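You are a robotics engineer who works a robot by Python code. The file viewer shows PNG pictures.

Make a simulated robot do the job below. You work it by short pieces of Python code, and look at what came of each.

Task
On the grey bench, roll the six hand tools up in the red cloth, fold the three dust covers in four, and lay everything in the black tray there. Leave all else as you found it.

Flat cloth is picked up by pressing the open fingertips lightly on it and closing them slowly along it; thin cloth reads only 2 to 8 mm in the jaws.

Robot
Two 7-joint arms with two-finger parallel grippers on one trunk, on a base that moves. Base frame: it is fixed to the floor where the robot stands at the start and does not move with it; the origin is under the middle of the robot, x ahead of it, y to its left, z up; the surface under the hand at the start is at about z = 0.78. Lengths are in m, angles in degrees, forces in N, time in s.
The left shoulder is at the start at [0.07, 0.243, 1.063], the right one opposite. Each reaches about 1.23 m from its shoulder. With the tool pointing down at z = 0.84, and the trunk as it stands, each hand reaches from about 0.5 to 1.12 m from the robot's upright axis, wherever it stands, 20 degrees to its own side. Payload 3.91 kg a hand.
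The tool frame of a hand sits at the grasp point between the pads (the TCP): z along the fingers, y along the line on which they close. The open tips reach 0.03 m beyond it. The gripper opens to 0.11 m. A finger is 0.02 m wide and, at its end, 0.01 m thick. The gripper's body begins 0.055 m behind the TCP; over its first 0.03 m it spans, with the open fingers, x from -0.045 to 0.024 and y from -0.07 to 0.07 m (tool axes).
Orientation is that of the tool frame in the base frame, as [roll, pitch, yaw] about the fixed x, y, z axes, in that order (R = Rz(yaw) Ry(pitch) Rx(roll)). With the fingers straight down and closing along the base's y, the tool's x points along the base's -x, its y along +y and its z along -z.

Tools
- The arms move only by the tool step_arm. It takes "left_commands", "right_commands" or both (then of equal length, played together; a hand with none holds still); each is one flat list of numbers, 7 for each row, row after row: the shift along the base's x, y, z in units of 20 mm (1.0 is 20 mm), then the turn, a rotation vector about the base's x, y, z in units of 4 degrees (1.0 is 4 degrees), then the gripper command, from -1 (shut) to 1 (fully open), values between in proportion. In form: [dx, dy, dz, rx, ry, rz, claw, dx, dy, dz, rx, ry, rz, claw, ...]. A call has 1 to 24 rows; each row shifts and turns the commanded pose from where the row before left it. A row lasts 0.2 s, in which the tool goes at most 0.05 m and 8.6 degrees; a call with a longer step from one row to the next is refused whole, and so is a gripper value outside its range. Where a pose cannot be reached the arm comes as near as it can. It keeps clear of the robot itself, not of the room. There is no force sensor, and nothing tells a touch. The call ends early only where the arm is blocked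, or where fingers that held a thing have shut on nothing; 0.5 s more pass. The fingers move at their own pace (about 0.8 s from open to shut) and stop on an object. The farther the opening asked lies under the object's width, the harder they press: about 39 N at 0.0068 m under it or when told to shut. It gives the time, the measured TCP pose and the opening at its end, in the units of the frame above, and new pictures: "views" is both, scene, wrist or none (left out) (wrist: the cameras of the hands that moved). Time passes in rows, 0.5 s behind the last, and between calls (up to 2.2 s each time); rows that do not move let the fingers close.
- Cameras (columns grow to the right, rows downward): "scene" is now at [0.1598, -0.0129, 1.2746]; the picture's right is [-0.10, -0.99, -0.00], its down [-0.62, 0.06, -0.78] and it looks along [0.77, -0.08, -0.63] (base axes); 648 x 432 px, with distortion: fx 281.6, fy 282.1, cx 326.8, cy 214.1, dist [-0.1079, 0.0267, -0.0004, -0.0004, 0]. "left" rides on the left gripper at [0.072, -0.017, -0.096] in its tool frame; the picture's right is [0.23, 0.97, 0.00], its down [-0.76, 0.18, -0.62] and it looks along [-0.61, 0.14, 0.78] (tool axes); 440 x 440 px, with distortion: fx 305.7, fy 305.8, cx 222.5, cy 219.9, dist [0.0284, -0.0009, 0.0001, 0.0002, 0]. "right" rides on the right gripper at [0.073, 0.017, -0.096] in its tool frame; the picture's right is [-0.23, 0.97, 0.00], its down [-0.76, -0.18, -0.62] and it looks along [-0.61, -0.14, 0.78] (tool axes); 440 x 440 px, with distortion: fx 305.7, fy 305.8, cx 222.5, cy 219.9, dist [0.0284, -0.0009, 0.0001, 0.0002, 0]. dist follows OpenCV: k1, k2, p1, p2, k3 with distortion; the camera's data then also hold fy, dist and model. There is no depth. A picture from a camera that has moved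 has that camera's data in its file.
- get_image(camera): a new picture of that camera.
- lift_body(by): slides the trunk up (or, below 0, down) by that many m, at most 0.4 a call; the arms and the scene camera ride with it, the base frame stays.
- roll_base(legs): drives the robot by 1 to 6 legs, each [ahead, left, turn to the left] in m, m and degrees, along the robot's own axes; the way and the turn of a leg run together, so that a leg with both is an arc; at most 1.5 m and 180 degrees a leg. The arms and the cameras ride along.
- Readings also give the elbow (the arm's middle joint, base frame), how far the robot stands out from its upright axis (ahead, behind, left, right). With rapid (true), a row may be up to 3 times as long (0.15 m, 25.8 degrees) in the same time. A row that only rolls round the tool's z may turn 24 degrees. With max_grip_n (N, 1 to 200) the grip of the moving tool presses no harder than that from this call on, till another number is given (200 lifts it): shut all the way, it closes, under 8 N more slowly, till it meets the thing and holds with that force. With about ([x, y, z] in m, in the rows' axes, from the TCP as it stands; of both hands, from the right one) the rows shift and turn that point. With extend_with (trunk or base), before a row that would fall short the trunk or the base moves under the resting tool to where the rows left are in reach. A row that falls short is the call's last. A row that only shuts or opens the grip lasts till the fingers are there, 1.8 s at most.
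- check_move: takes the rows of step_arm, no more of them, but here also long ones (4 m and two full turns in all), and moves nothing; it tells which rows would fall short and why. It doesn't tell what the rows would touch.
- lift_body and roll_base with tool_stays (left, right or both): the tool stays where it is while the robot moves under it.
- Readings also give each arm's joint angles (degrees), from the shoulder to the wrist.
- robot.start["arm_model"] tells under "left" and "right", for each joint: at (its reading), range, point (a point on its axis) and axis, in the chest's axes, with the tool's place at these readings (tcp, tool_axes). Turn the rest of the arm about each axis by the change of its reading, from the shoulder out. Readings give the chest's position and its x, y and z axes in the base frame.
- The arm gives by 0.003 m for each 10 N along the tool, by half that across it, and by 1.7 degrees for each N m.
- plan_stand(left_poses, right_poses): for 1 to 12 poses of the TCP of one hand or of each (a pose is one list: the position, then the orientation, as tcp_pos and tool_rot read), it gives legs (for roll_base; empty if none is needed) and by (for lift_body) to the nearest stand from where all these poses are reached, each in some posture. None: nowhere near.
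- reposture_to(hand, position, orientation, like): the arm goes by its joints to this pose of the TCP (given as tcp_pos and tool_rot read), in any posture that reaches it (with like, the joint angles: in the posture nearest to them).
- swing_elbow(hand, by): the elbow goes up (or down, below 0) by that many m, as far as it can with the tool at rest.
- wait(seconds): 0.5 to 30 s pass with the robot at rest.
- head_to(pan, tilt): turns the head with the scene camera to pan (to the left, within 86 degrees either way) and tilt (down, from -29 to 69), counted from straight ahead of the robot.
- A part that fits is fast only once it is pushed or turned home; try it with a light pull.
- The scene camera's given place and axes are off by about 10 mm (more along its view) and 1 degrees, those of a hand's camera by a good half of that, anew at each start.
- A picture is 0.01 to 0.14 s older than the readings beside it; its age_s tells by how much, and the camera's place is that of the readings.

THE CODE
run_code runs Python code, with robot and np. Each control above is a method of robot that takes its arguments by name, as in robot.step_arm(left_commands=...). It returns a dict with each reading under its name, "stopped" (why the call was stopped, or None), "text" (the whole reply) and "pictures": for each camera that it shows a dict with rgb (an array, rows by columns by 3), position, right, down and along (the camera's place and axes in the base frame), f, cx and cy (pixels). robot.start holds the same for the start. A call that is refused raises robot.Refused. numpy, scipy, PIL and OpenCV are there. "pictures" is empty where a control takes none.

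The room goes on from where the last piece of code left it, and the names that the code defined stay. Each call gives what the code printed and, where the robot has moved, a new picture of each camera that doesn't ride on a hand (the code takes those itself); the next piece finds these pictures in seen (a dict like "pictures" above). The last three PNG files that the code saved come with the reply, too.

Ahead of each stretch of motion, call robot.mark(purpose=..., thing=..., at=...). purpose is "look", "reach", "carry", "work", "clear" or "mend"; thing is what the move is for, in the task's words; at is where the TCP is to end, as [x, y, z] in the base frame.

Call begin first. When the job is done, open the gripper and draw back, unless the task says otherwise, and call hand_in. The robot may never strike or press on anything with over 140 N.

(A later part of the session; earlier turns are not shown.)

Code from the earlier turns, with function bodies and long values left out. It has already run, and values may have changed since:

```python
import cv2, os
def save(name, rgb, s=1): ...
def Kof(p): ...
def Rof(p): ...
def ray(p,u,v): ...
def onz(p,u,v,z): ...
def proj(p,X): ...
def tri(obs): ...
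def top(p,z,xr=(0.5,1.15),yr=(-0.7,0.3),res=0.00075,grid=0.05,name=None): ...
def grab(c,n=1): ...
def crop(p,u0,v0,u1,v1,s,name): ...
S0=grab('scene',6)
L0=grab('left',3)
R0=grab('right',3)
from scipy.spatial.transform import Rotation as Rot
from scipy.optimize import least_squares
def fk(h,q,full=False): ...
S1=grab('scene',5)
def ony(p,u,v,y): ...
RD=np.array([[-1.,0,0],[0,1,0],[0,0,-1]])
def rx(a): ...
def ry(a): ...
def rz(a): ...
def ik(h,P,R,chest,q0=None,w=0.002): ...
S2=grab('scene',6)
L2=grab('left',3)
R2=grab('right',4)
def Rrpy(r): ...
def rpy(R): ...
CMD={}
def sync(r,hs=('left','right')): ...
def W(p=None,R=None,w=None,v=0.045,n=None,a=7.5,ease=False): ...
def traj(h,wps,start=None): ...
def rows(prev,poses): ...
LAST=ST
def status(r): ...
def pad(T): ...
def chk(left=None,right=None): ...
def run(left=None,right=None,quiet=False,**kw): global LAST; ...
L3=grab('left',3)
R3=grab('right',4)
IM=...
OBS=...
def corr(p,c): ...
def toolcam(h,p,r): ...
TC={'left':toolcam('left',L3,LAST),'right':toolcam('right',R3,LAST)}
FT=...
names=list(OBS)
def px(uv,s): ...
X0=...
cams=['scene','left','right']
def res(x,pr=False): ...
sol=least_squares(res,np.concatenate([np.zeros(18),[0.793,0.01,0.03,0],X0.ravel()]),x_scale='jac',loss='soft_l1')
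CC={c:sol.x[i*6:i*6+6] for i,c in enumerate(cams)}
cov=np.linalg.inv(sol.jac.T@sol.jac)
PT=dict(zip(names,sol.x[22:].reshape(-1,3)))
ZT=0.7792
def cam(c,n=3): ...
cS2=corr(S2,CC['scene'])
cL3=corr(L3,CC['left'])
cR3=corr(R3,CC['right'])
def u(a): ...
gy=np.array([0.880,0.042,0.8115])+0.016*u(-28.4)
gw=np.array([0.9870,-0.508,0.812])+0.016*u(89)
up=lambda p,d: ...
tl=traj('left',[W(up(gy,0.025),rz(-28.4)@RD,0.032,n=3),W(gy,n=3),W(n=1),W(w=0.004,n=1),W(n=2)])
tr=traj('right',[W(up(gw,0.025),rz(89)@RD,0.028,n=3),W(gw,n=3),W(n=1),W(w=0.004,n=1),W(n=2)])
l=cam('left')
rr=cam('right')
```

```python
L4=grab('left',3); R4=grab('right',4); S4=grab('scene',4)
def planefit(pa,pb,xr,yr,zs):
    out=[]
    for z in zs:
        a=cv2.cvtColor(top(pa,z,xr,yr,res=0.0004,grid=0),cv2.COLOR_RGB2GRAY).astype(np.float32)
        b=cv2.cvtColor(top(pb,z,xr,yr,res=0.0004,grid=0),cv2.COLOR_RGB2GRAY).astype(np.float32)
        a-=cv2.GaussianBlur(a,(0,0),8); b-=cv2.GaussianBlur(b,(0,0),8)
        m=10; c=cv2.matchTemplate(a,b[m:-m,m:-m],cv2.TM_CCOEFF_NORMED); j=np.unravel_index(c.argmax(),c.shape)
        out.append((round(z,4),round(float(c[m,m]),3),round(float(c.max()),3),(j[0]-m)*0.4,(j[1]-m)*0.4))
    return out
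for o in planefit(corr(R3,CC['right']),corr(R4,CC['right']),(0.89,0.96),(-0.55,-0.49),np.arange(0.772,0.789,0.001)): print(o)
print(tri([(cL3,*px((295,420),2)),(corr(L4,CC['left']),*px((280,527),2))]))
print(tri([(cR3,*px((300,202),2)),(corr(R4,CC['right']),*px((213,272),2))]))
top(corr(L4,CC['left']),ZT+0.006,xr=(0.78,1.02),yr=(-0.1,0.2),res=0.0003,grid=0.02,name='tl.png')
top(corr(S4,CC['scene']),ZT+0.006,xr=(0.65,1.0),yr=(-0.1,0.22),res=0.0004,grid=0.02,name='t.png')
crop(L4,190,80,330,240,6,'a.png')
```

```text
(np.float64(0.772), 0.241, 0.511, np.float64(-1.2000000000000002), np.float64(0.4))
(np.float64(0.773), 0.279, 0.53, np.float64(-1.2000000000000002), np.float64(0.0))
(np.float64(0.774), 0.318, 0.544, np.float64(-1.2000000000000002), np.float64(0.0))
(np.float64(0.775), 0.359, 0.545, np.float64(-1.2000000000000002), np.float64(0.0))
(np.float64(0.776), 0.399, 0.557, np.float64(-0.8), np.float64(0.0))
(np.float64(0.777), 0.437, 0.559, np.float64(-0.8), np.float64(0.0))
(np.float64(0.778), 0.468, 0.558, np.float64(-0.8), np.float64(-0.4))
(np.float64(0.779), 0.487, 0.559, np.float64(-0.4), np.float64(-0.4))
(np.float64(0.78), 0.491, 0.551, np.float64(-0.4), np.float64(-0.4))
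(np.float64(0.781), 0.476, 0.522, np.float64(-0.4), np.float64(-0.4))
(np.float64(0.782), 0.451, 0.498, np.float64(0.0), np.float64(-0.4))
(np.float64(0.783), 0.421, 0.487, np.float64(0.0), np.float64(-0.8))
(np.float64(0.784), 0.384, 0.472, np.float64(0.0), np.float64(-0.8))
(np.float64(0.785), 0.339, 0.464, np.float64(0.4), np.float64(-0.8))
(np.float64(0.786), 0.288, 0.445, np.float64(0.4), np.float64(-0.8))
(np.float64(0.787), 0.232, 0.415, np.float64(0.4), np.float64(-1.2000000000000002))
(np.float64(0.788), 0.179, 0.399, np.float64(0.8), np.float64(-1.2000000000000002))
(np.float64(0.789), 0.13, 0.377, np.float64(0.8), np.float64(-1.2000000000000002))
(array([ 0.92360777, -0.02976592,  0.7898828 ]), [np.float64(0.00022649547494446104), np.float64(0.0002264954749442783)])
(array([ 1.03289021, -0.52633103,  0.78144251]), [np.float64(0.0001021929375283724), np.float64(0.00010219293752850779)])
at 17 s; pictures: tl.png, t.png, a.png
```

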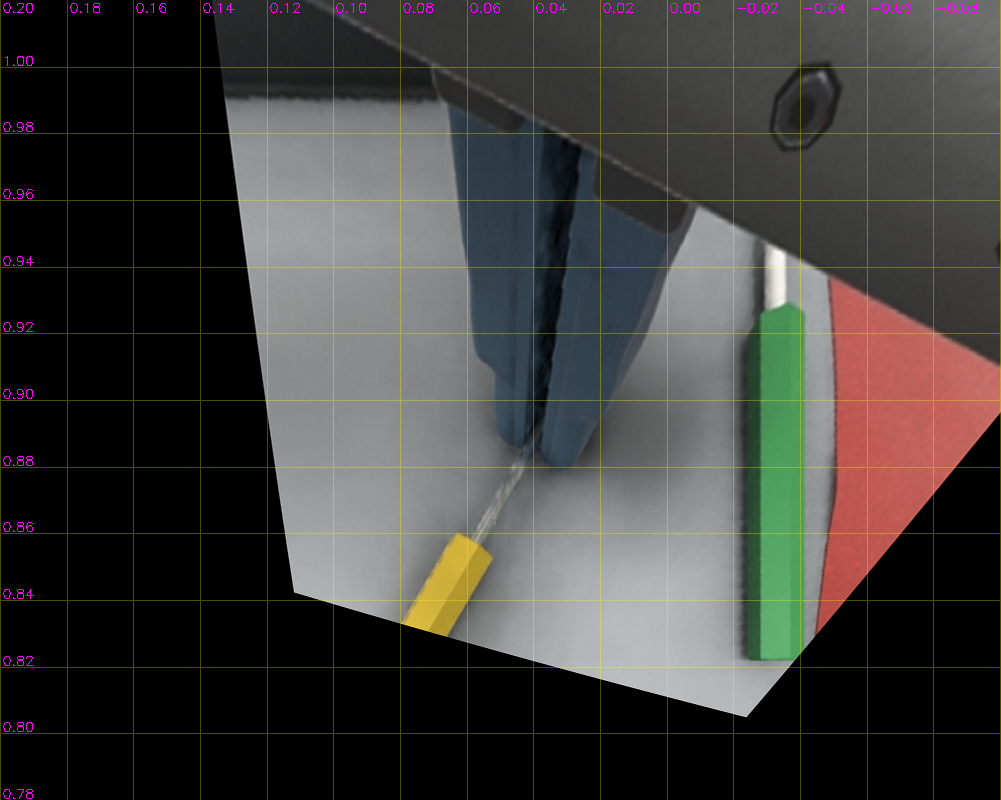

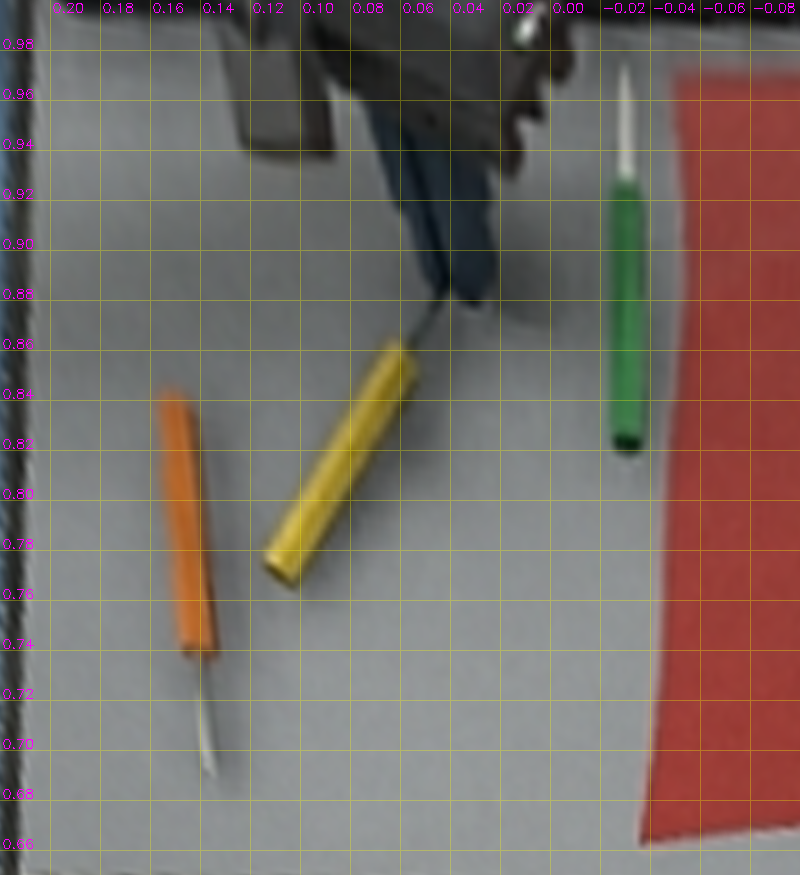

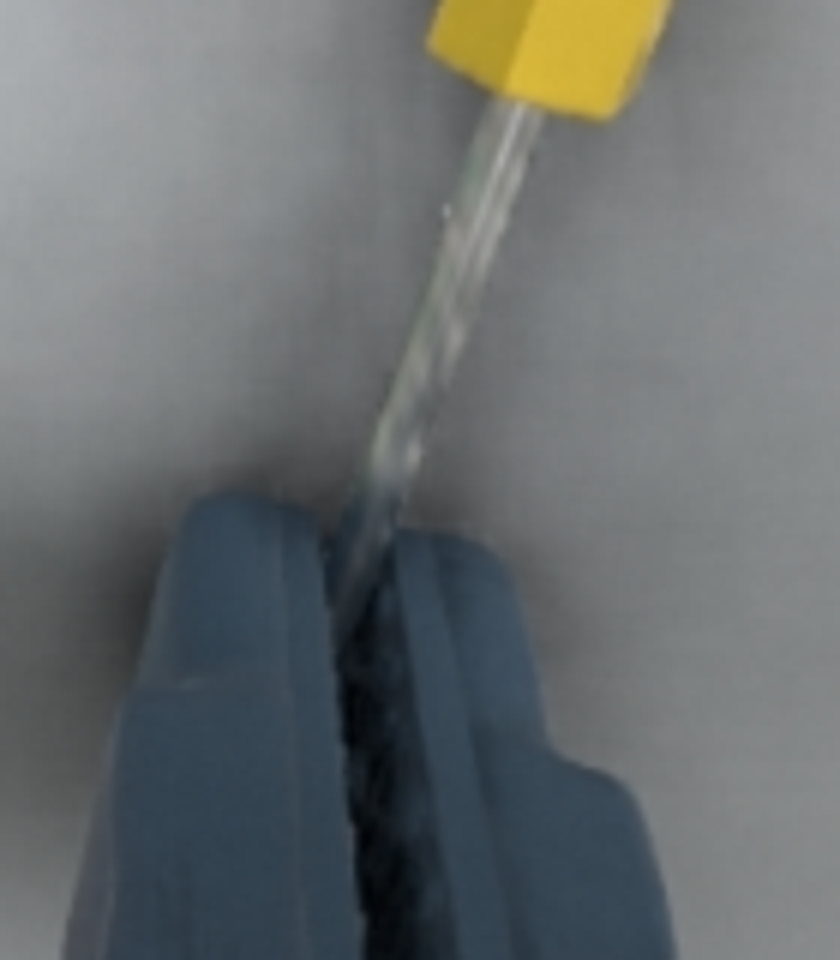

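```python
gy=np.array([0.8135,0.083,0.808])+0.012*u(-30.5)
YB=-0.173; XB=0.770
pw=np.array([XB,YB,0.8140])
robot.mark(purpose='mend',thing='yellow hand tool (white one carried to the red cloth)',at=list(gy))
tl=traj('left',[W(w=0.02,n=1),W(up(CMD['left'][0],0.025),w=0.032,n=2),W(up(gy,0.025),rz(-30.5)@RD,n=4),W(up(gy,0.006),n=2),W(gy,n=2)])
p0=CMD['right'][0]
tr=traj('right',[W(up(p0,0.012),n=1),W(p0+[-0.02,0.025,0.03],n=2),W(pw+[0.015,-0.02,0.028],rz(88)@RD,n=9),W(up(pw,0.01),n=2),W(pw,n=2)])
r=run(tl,tr)
l=cam('left'); rr=cam('right'); save('l.png',l['rgb'],2); save('r.png',rr['rgb'],2)
```

```text
t=21.8 stop=None
 left p=[0.8236 0.0785 0.8102] err_mm=[-0.2  1.6  2.2] rot_err=[-0.  0.  0.] w=0.0313 q=[ 76  49 -95 121  74 -82  44] el=[0.64 0.54 1.09]
 right p=[ 0.7686 -0.1726  0.8151] err_mm=[-1.4  0.4  1.1] rot_err=[ 0.   0.1 -0.2] w=0.0127 q=[  84   41 -106  126   75  -77   -1] el=[ 0.7  -0.66  1.13]
at 22 s; pictures: scene, l.png, r.png
```

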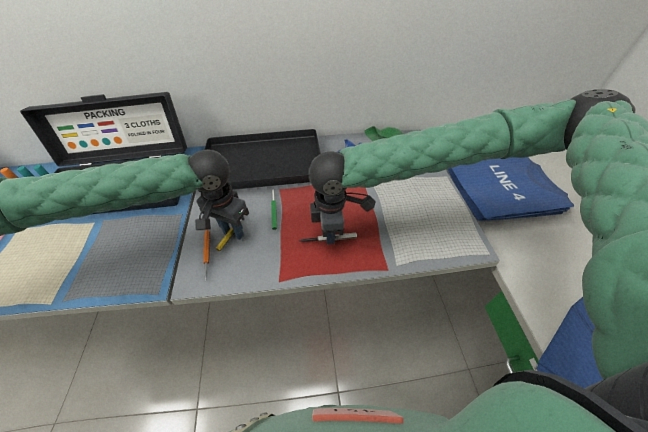

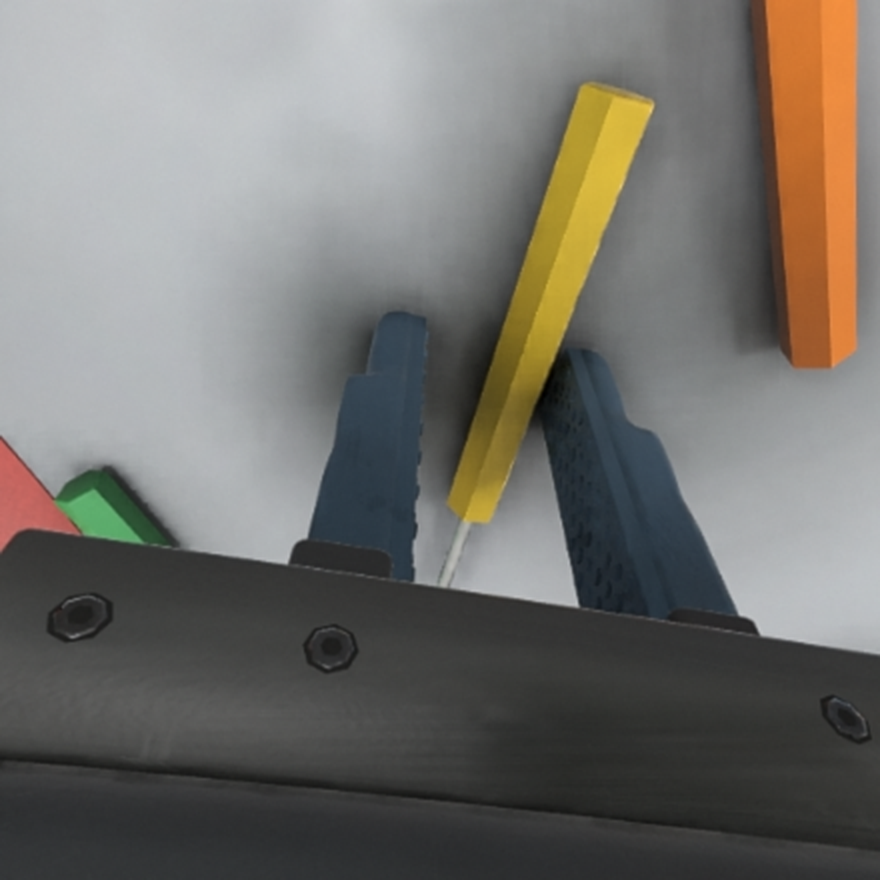

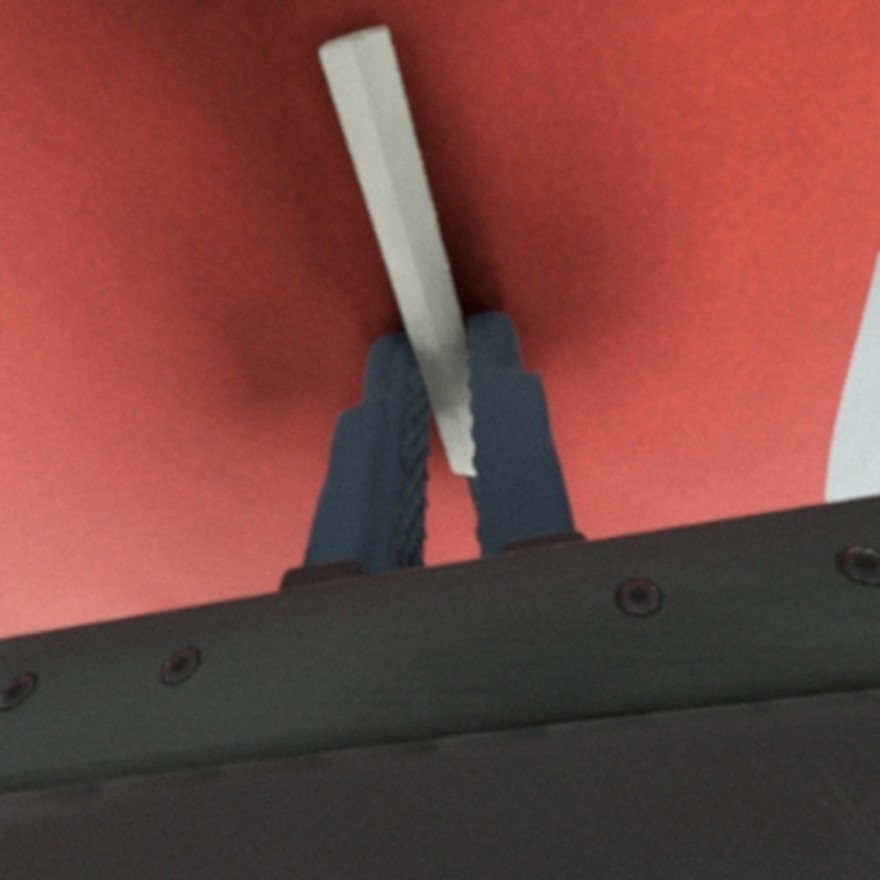

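```python
ZT=0.780
gb=np.array([1.031,-0.491,0.8100])
robot.mark(purpose='reach',thing='yellow and blue hand tools',at=list(gb))
tl=traj('left',[W(up(gy,0.0025),n=1),W(w=0.0,n=1),W(n=6)])
tr=traj('right',[W(w=0.026,n=1),W(n=1),W(up(pw,0.028),n=2),W(gb+[-0.01,0.01,0.035],rz(90)@RD,0.028,n=10),W(up(gb,0.018),n=1)])
r=run(tl,tr,max_grip_n=10)
l=cam('left'); rr=cam('right'); save('l.png',l['rgb'],2)
top(rr,ZT+0.006,xr=(0.95,1.12),yr=(-0.6,-0.4),res=0.0003,grid=0.02,name='tr.png')
```

```text
t=27.3 stop=None
 left p=[0.8235 0.0774 0.8105] err_mm=[-0.3  0.5  0. ] rot_err=[-0.1  0.3  0. ] w=0.0132 q=[ 76  49 -95 121  74 -82  44] el=[0.64 0.54 1.09]
 right p=[ 1.0296 -0.4907  0.8289] err_mm=[-1.4  0.3  0.9] rot_err=[ 0.2  0.1 -0.1] w=0.0286 q=[  88   55 -104   91   88  -74  -54] el=[ 0.61 -0.75  1.16]
at 27 s; pictures: scene, l.png, tr.png
```

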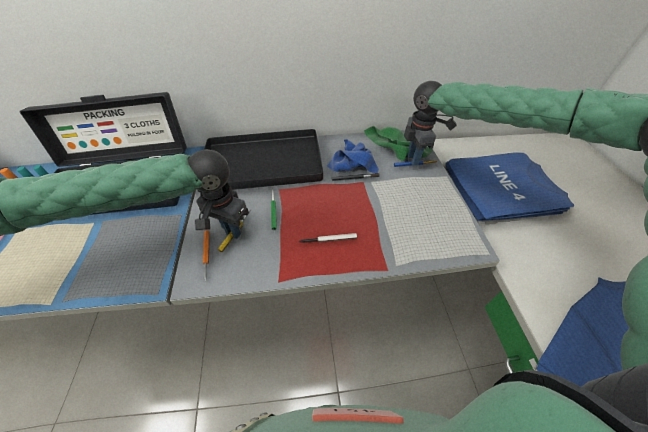

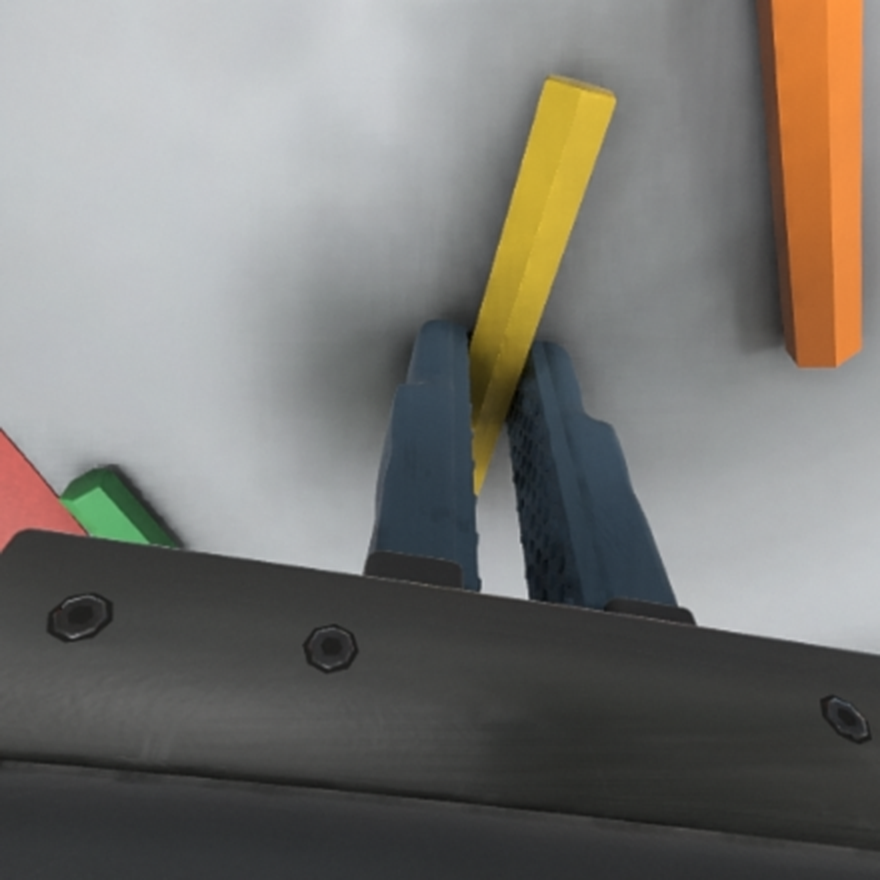

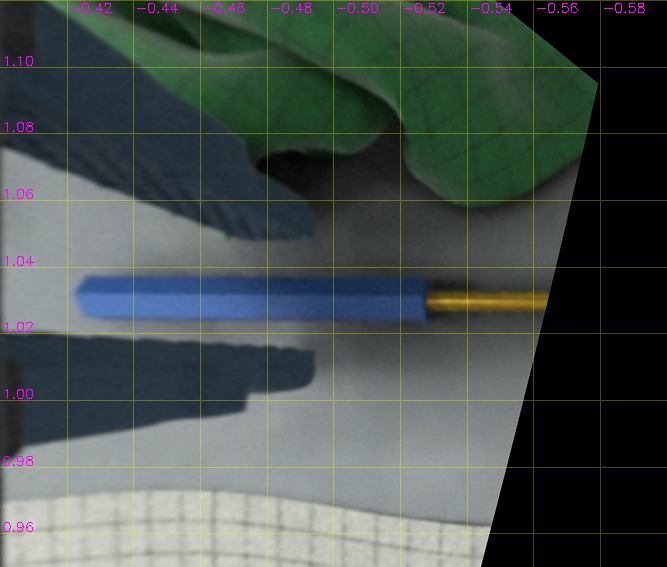

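```python
py=np.array([0.7535,YB,0.8255])
robot.mark(purpose='carry',thing='yellow hand tool',at=list(py))
p0=CMD['left'][0]
tl=traj('left',[W(up(p0,0.015),n=1),W(p0+[-0.008,-0.03,0.035],rz(-38)@RD,n=2),W(py+[0,0.015,0.02],rz(-92)@RD,n=8),W(py,n=2),W(n=1)])
tr=traj('right',[W(gb+[0.001,0,0],n=3),W(n=1),W(w=0.0,n=1),W(n=5)])
r=run(tl,tr,max_grip_n=10)
l=cam('left'); rr=cam('right'); save('l.png',l['rgb'],2); save('r.png',rr['rgb'],2)
```

```text
t=30.5 stop=None
 left p=[ 0.7532 -0.1717  0.8255] err_mm=[-0.3  1.3  0. ] rot_err=[-0.1  0.2  0.1] w=0.0132 q=[ 79  22 -98 118  75 -84   6] el=[0.78 0.33 1.08]
 right p=[ 1.0307 -0.4904  0.8109] err_mm=[-1.3  0.6  0.9] rot_err=[ 0.1 -0.  -0.1] w=0.0132 q=[  87   54 -104   90   87  -73  -53] el=[ 0.61 -0.74  1.15]
at 30 s; pictures: scene, l.png, r.png
```

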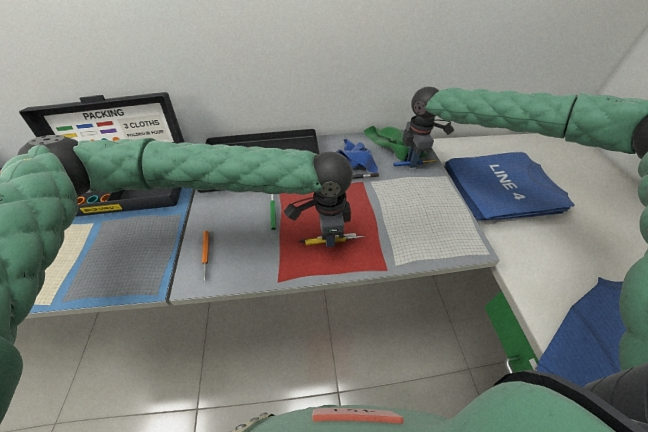

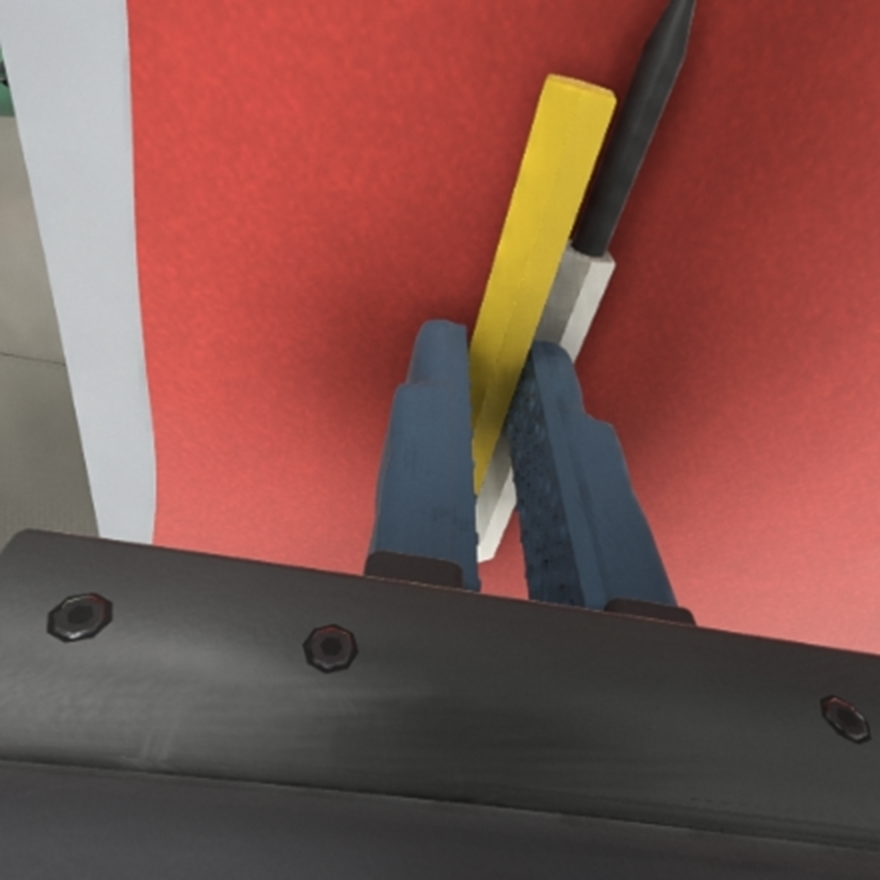

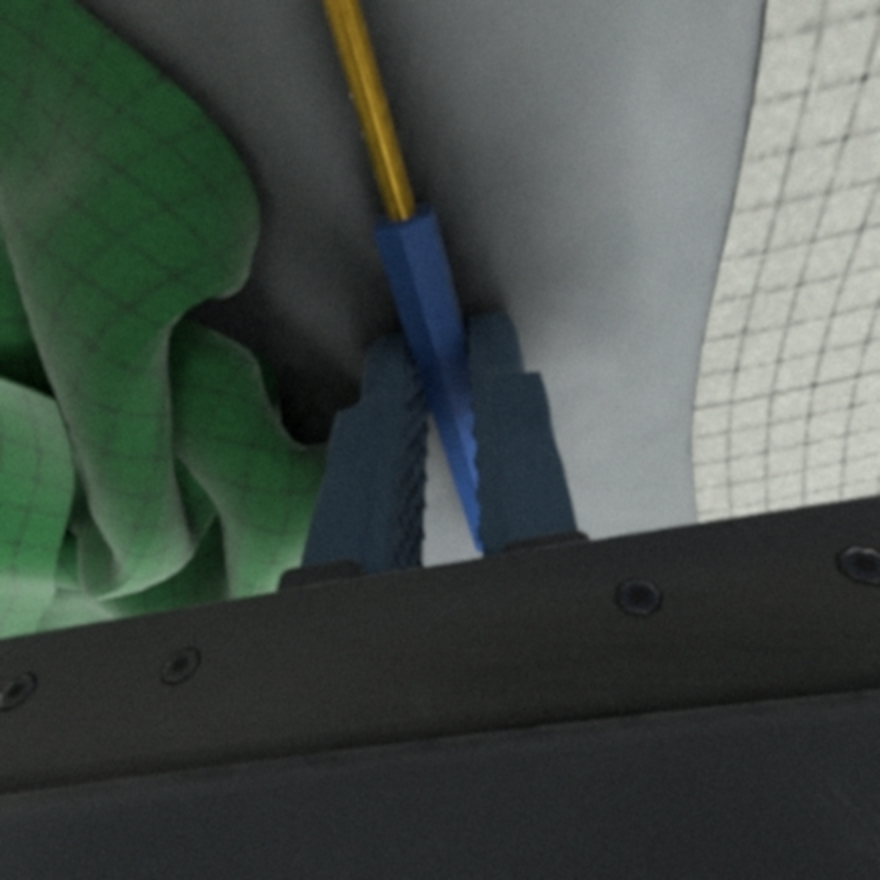

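```python
go=np.array([0.7755,0.1435,0.8108]); pb=np.array([0.7855,YB,0.8255])
robot.mark(purpose='carry',thing='blue hand tool (left hand to the orange one)',at=list(pb))
tl=traj('left',[W(w=0.024,n=1),W(n=2),W(up(py,0.018),n=1),W(go+[0,-0.01,0.035],rz(0)@RD,0.03,n=13),W(up(go,0.02),rz(5)@RD,n=1)])
p0=CMD['right'][0]
tr=traj('right',[W(n=1),W(up(p0,0.015),n=2),W(p0+[-0.02,0.02,0.035],n=2),W(pb+[0.012,-0.018,0.022],rz(88)@RD,n=10),W(pb,n=3)])
r=run(tl,tr)
l=cam('left'); rr=cam('right'); save('r.png',rr['rgb'],2)
top(l,ZT+0.007,xr=(0.68,0.88),yr=(0.05,0.22),res=0.0003,grid=0.02,name='tl.png')
top(rr,ZT+0.008,xr=(0.68,0.88),yr=(-0.3,-0.08),res=0.0003,grid=0.02,name='tr.png')
```

```text
t=35.6 stop=None
 left p=[0.7758 0.1441 0.8317] err_mm=[0.3 0.6 0.9] rot_err=[-0.1 -0.2 -0. ] w=0.0300 q=[ 74  58 -91 129  73 -83  76] el=[0.57 0.6  1.09]
 right p=[ 0.7848 -0.1732  0.8267] err_mm=[-0.7 -0.2  1.2] rot_err=[0.  0.1 0.3] w=0.0132 q=[  86   41 -105  124   77  -77   -3] el=[ 0.7  -0.65  1.14]
at 36 s; pictures: scene, r.png, tl.png, tr.png
```

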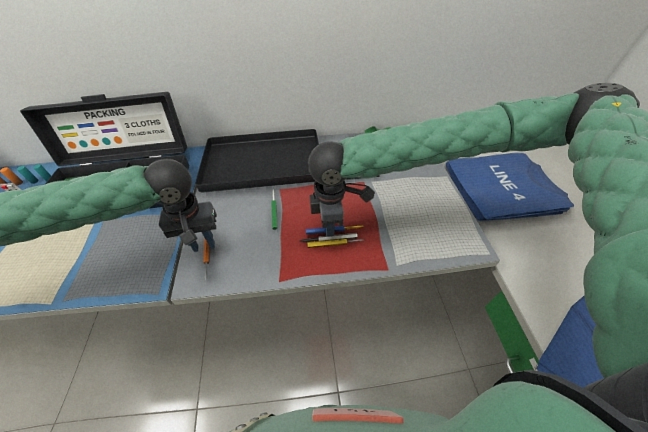

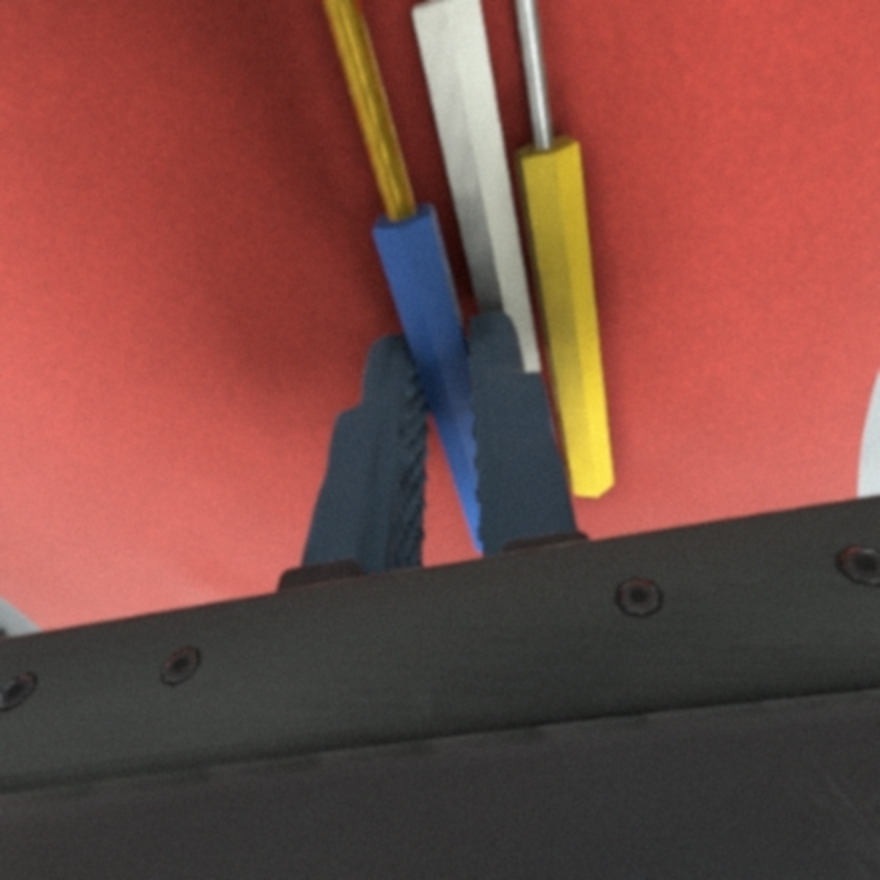

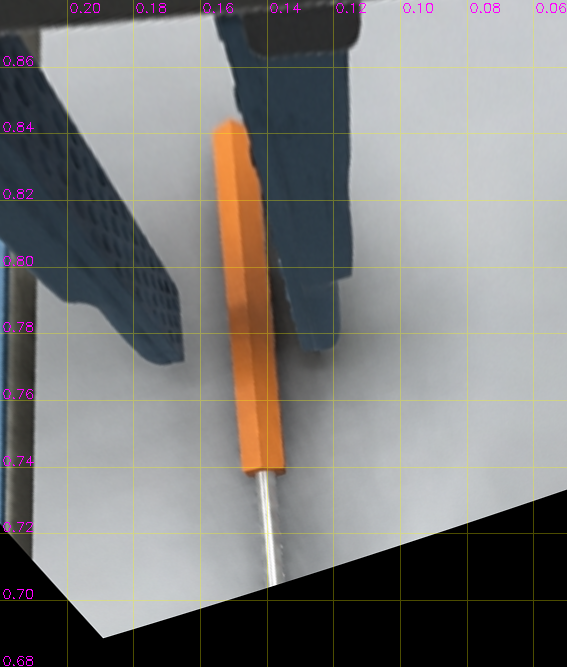

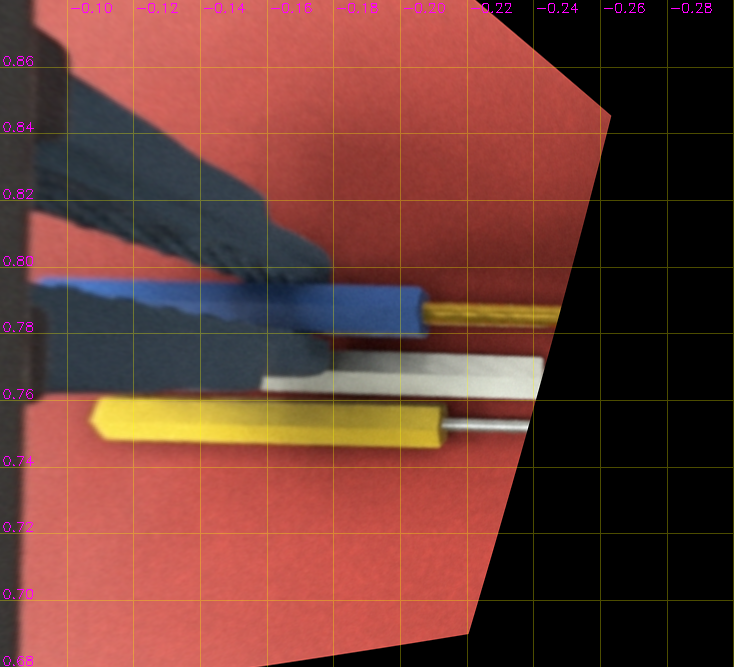

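```python
gk=np.array([0.992,-0.276,0.8102])
robot.mark(purpose='reach',thing='orange and black hand tools',at=list(gk))
tl=traj('left',[W(go+[0,-0.0005,0],n=3),W(n=1),W(w=0.0,n=1),W(n=5)])
tr=traj('right',[W(pb+[-0.0015,0,-0.0005],n=1),W(w=0.024,n=1),W(n=2),W(up(pb,0.018),n=1),W(gk+[-0.012,0.005,0.038],rz(90)@RD,0.027,n=6),W(up(gk,0.022),n=1)])
r=run(tl,tr,max_grip_n=10)
rr=cam('right'); s=cam('scene')
top(rr,ZT+0.007,xr=(0.92,1.16),yr=(-0.38,-0.15),res=0.0003,grid=0.02,name='tr.png')
top(s,ZT+0.008,xr=(0.64,0.9),yr=(-0.33,-0.02),res=0.0004,grid=0.02,name='t.png')
```

```text
t=38.6 stop=None
 left p=[0.775  0.1434 0.8116] err_mm=[-0.5  0.4  0.8] rot_err=[-0.3  0.1  0. ] w=0.0132 q=[ 73  58 -93 128  72 -82  76] el=[0.58 0.6  1.09]
 right p=[ 0.9904 -0.2762  0.833 ] err_mm=[-1.6 -0.2  0.8] rot_err=[-0.1 -0.1 -0.2] w=0.0273 q=[  87   43 -103  100   85  -76  -32] el=[ 0.69 -0.67  1.15]
at 39 s; pictures: scene, tr.png, t.png
```

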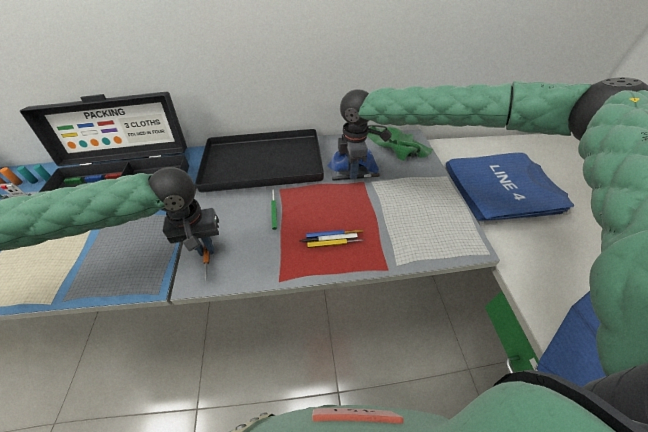

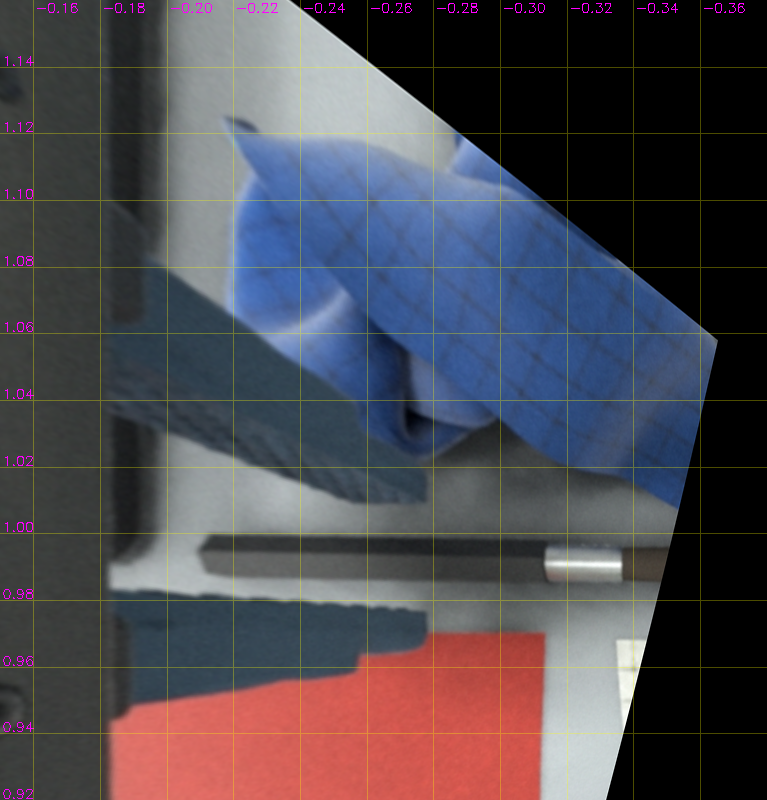

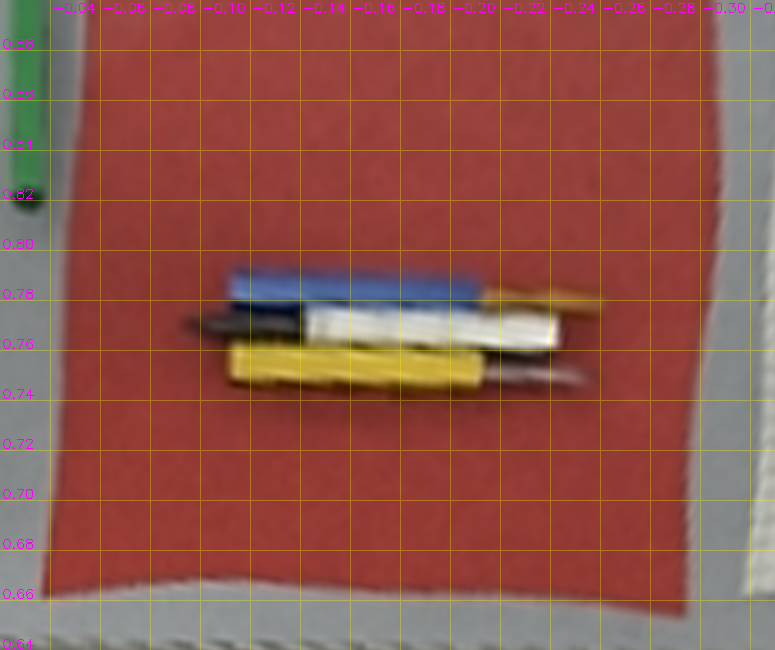

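```python
po=np.array([0.7555,YB,0.8272])
robot.mark(purpose='carry',thing='orange hand tool',at=list(po))
p0=CMD['left'][0]
tl=traj('left',[W(up(p0,0.015),n=1),W(p0+[0,-0.03,0.04],rz(-8)@RD,n=2),W(po+[0,0.02,0.026],rz(-92)@RD,n=11),W(up(po,0.006),n=2),W(po,n=1),W(n=1)])
tr=traj('right',[W(gk+[0.0015,0,0.0003],rz(89.5)@RD,n=3),W(n=1),W(w=0.0,n=1),W(n=5)])
r=run(tl,tr,max_grip_n=10)
l=cam('left'); save('l.png',l['rgb'],2)
top(l,ZT+0.021,xr=(0.68,0.88),yr=(-0.3,-0.08),res=0.0003,grid=0.02,name='tl.png')
```

```text
t=43.0 stop=None
 left p=[ 0.7552 -0.1716  0.8283] err_mm=[-0.3  1.4  1.1] rot_err=[0.1 0.2 0.2] w=0.0132 q=[ 79  22 -98 118  75 -84   6] el=[0.78 0.33 1.08]
 right p=[ 0.9926 -0.2773  0.8119] err_mm=[-0.9 -1.3  1.4] rot_err=[-0.1  0.1 -0.1] w=0.0132 q=[  86   42 -103   99   84  -75  -32] el=[ 0.69 -0.66  1.15]
at 43 s; pictures: scene, l.png, tl.png
```

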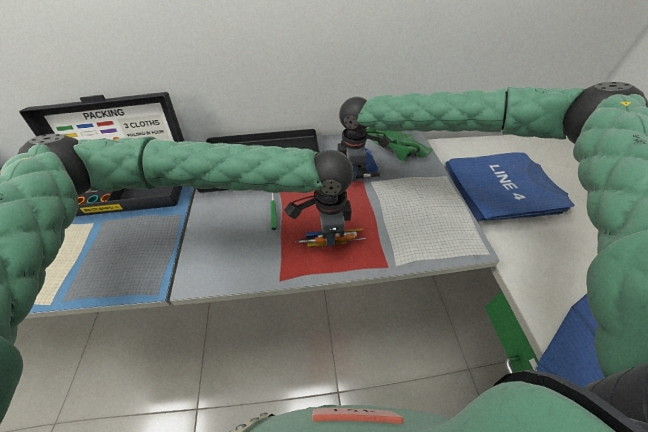

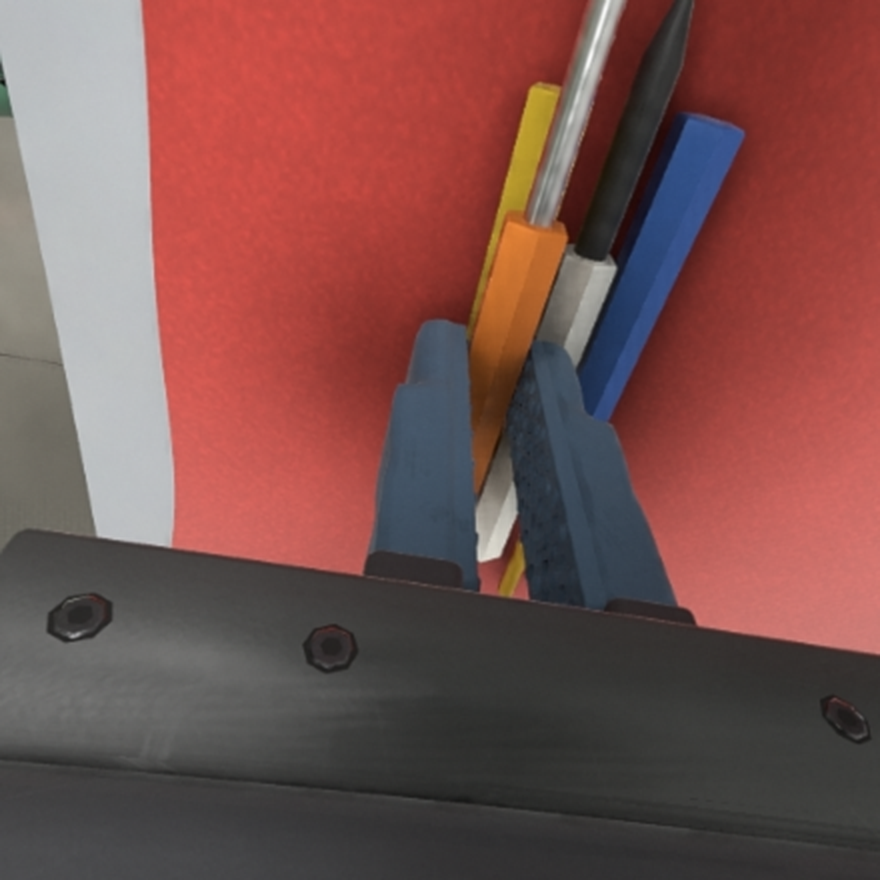

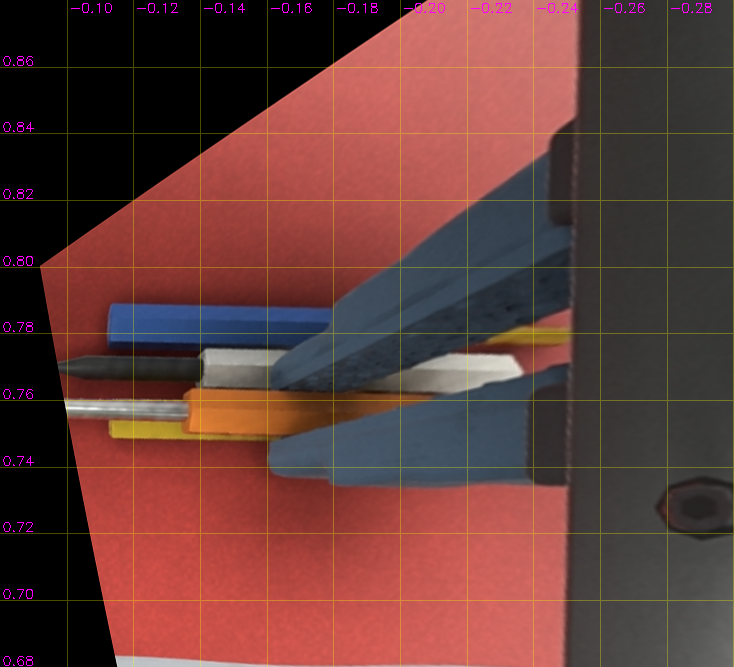

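```python
gg=np.array([0.888,-0.0335,0.8112]); pk=np.array([0.7845,YB,0.8272])
robot.mark(purpose='carry',thing='black hand tool (left hand to the green one)',at=list(pk))
tl=traj('left',[W(w=0.02,n=1),W(n=2),W(up(po,0.025),n=2),W(gg+[-0.008,0.004,0.04],rz(-7)@RD,0.024,n=12),W(up(gg,0.022),rz(-0.5)@RD,n=1)])
p0=CMD['right'][0]
tr=traj('right',[W(n=7),W(up(p0,0.015),n=1),W(p0+[-0.025,0.0,0.04],n=2),W(pk+[0.01,-0.01,0.028],rz(88)@RD,n=6),W(up(pk,0.006),n=2),W(pk,n=1),W(n=1)])
r=run(tl,tr)
l=cam('left'); rr=cam('right'); save('r.png',rr['rgb'],2)
top(l,ZT+0.007,xr=(0.8,1.0),yr=(-0.1,0.05),res=0.0003,grid=0.02,name='tl.png')
```

```text
t=48.2 stop=None
 left p=[ 0.8884 -0.0315  0.8335] err_mm=[0.4 2.  0.3] rot_err=[-0.2  0.1 -0.2] w=0.0232 q=[ 76  35 -90 111  76 -86  75] el=[0.72 0.44 1.07]
 right p=[ 0.7826 -0.1729  0.8287] err_mm=[-1.9  0.1  1.5] rot_err=[-0.1  0.  -0.2] w=0.0132 q=[  86   41 -105  125   77  -77   -2] el=[ 0.7  -0.65  1.14]
at 48 s; pictures: scene, r.png, tl.png
```

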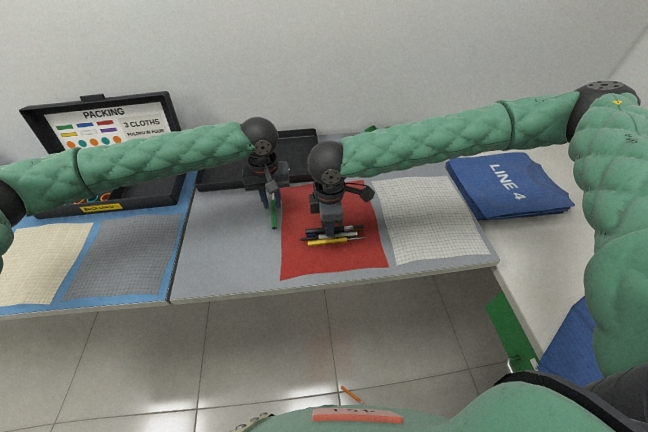

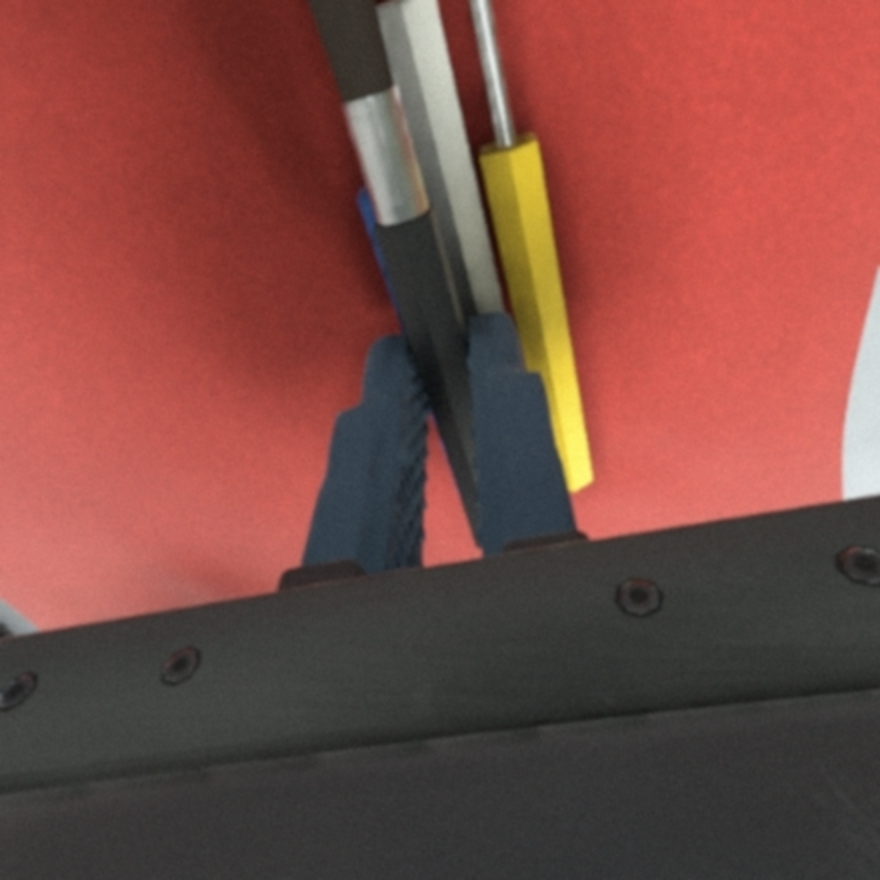

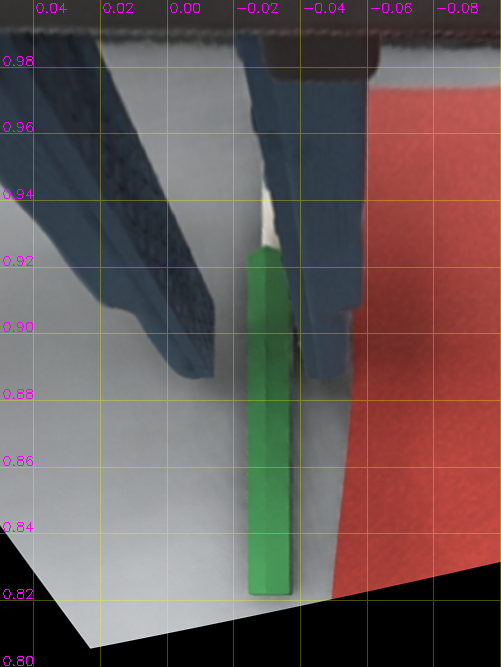

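```python
pk=np.array([0.8005,YB,0.8250])
robot.mark(purpose='carry',thing='black hand tool',at=list(pk))
tl=traj('left',[W(gg+[0,0.0005,0.0005],n=3),W(n=1),W(w=0.0,n=1),W(n=5)])
tr=traj('right',[W([0.8005,YB,0.8275],n=2),W(pk,n=1),W(n=2),W(w=0.024,n=1),W(n=3),W(up(pk,0.022),n=2)])
r=run(tl,tr,max_grip_n=10)
rr=cam('right'); s=cam('scene',5); SF0=s
top(rr,ZT+0.008,xr=(0.68,0.88),yr=(-0.3,-0.08),res=0.0003,grid=0.02,name='tr.png')
crop(s,310,360,400,420,10,'a.png')
for uv in [(342,387),(362,403)]: print(onz(s,*uv,0.007))
```

```text
t=52.0 stop=None
 left p=[ 0.8879 -0.0318  0.8123] err_mm=[-0.1  1.2  0.6] rot_err=[-0.1  0.1 -0.2] w=0.0132 q=[ 75  35 -91 110  74 -85  75] el=[0.72 0.44 1.06]
 right p=[ 0.7991 -0.1728  0.8484] err_mm=[-1.4  0.2  1.4] rot_err=[-0.1  0.  -0.2] w=0.0243 q=[  87   41 -104  124   79  -78   -4] el=[ 0.7  -0.65  1.15]
[ 0.53550894 -0.19559639  0.007     ]
[ 0.46150131 -0.26768488  0.007     ]
at 52 s; pictures: scene, tr.png, a.png
```

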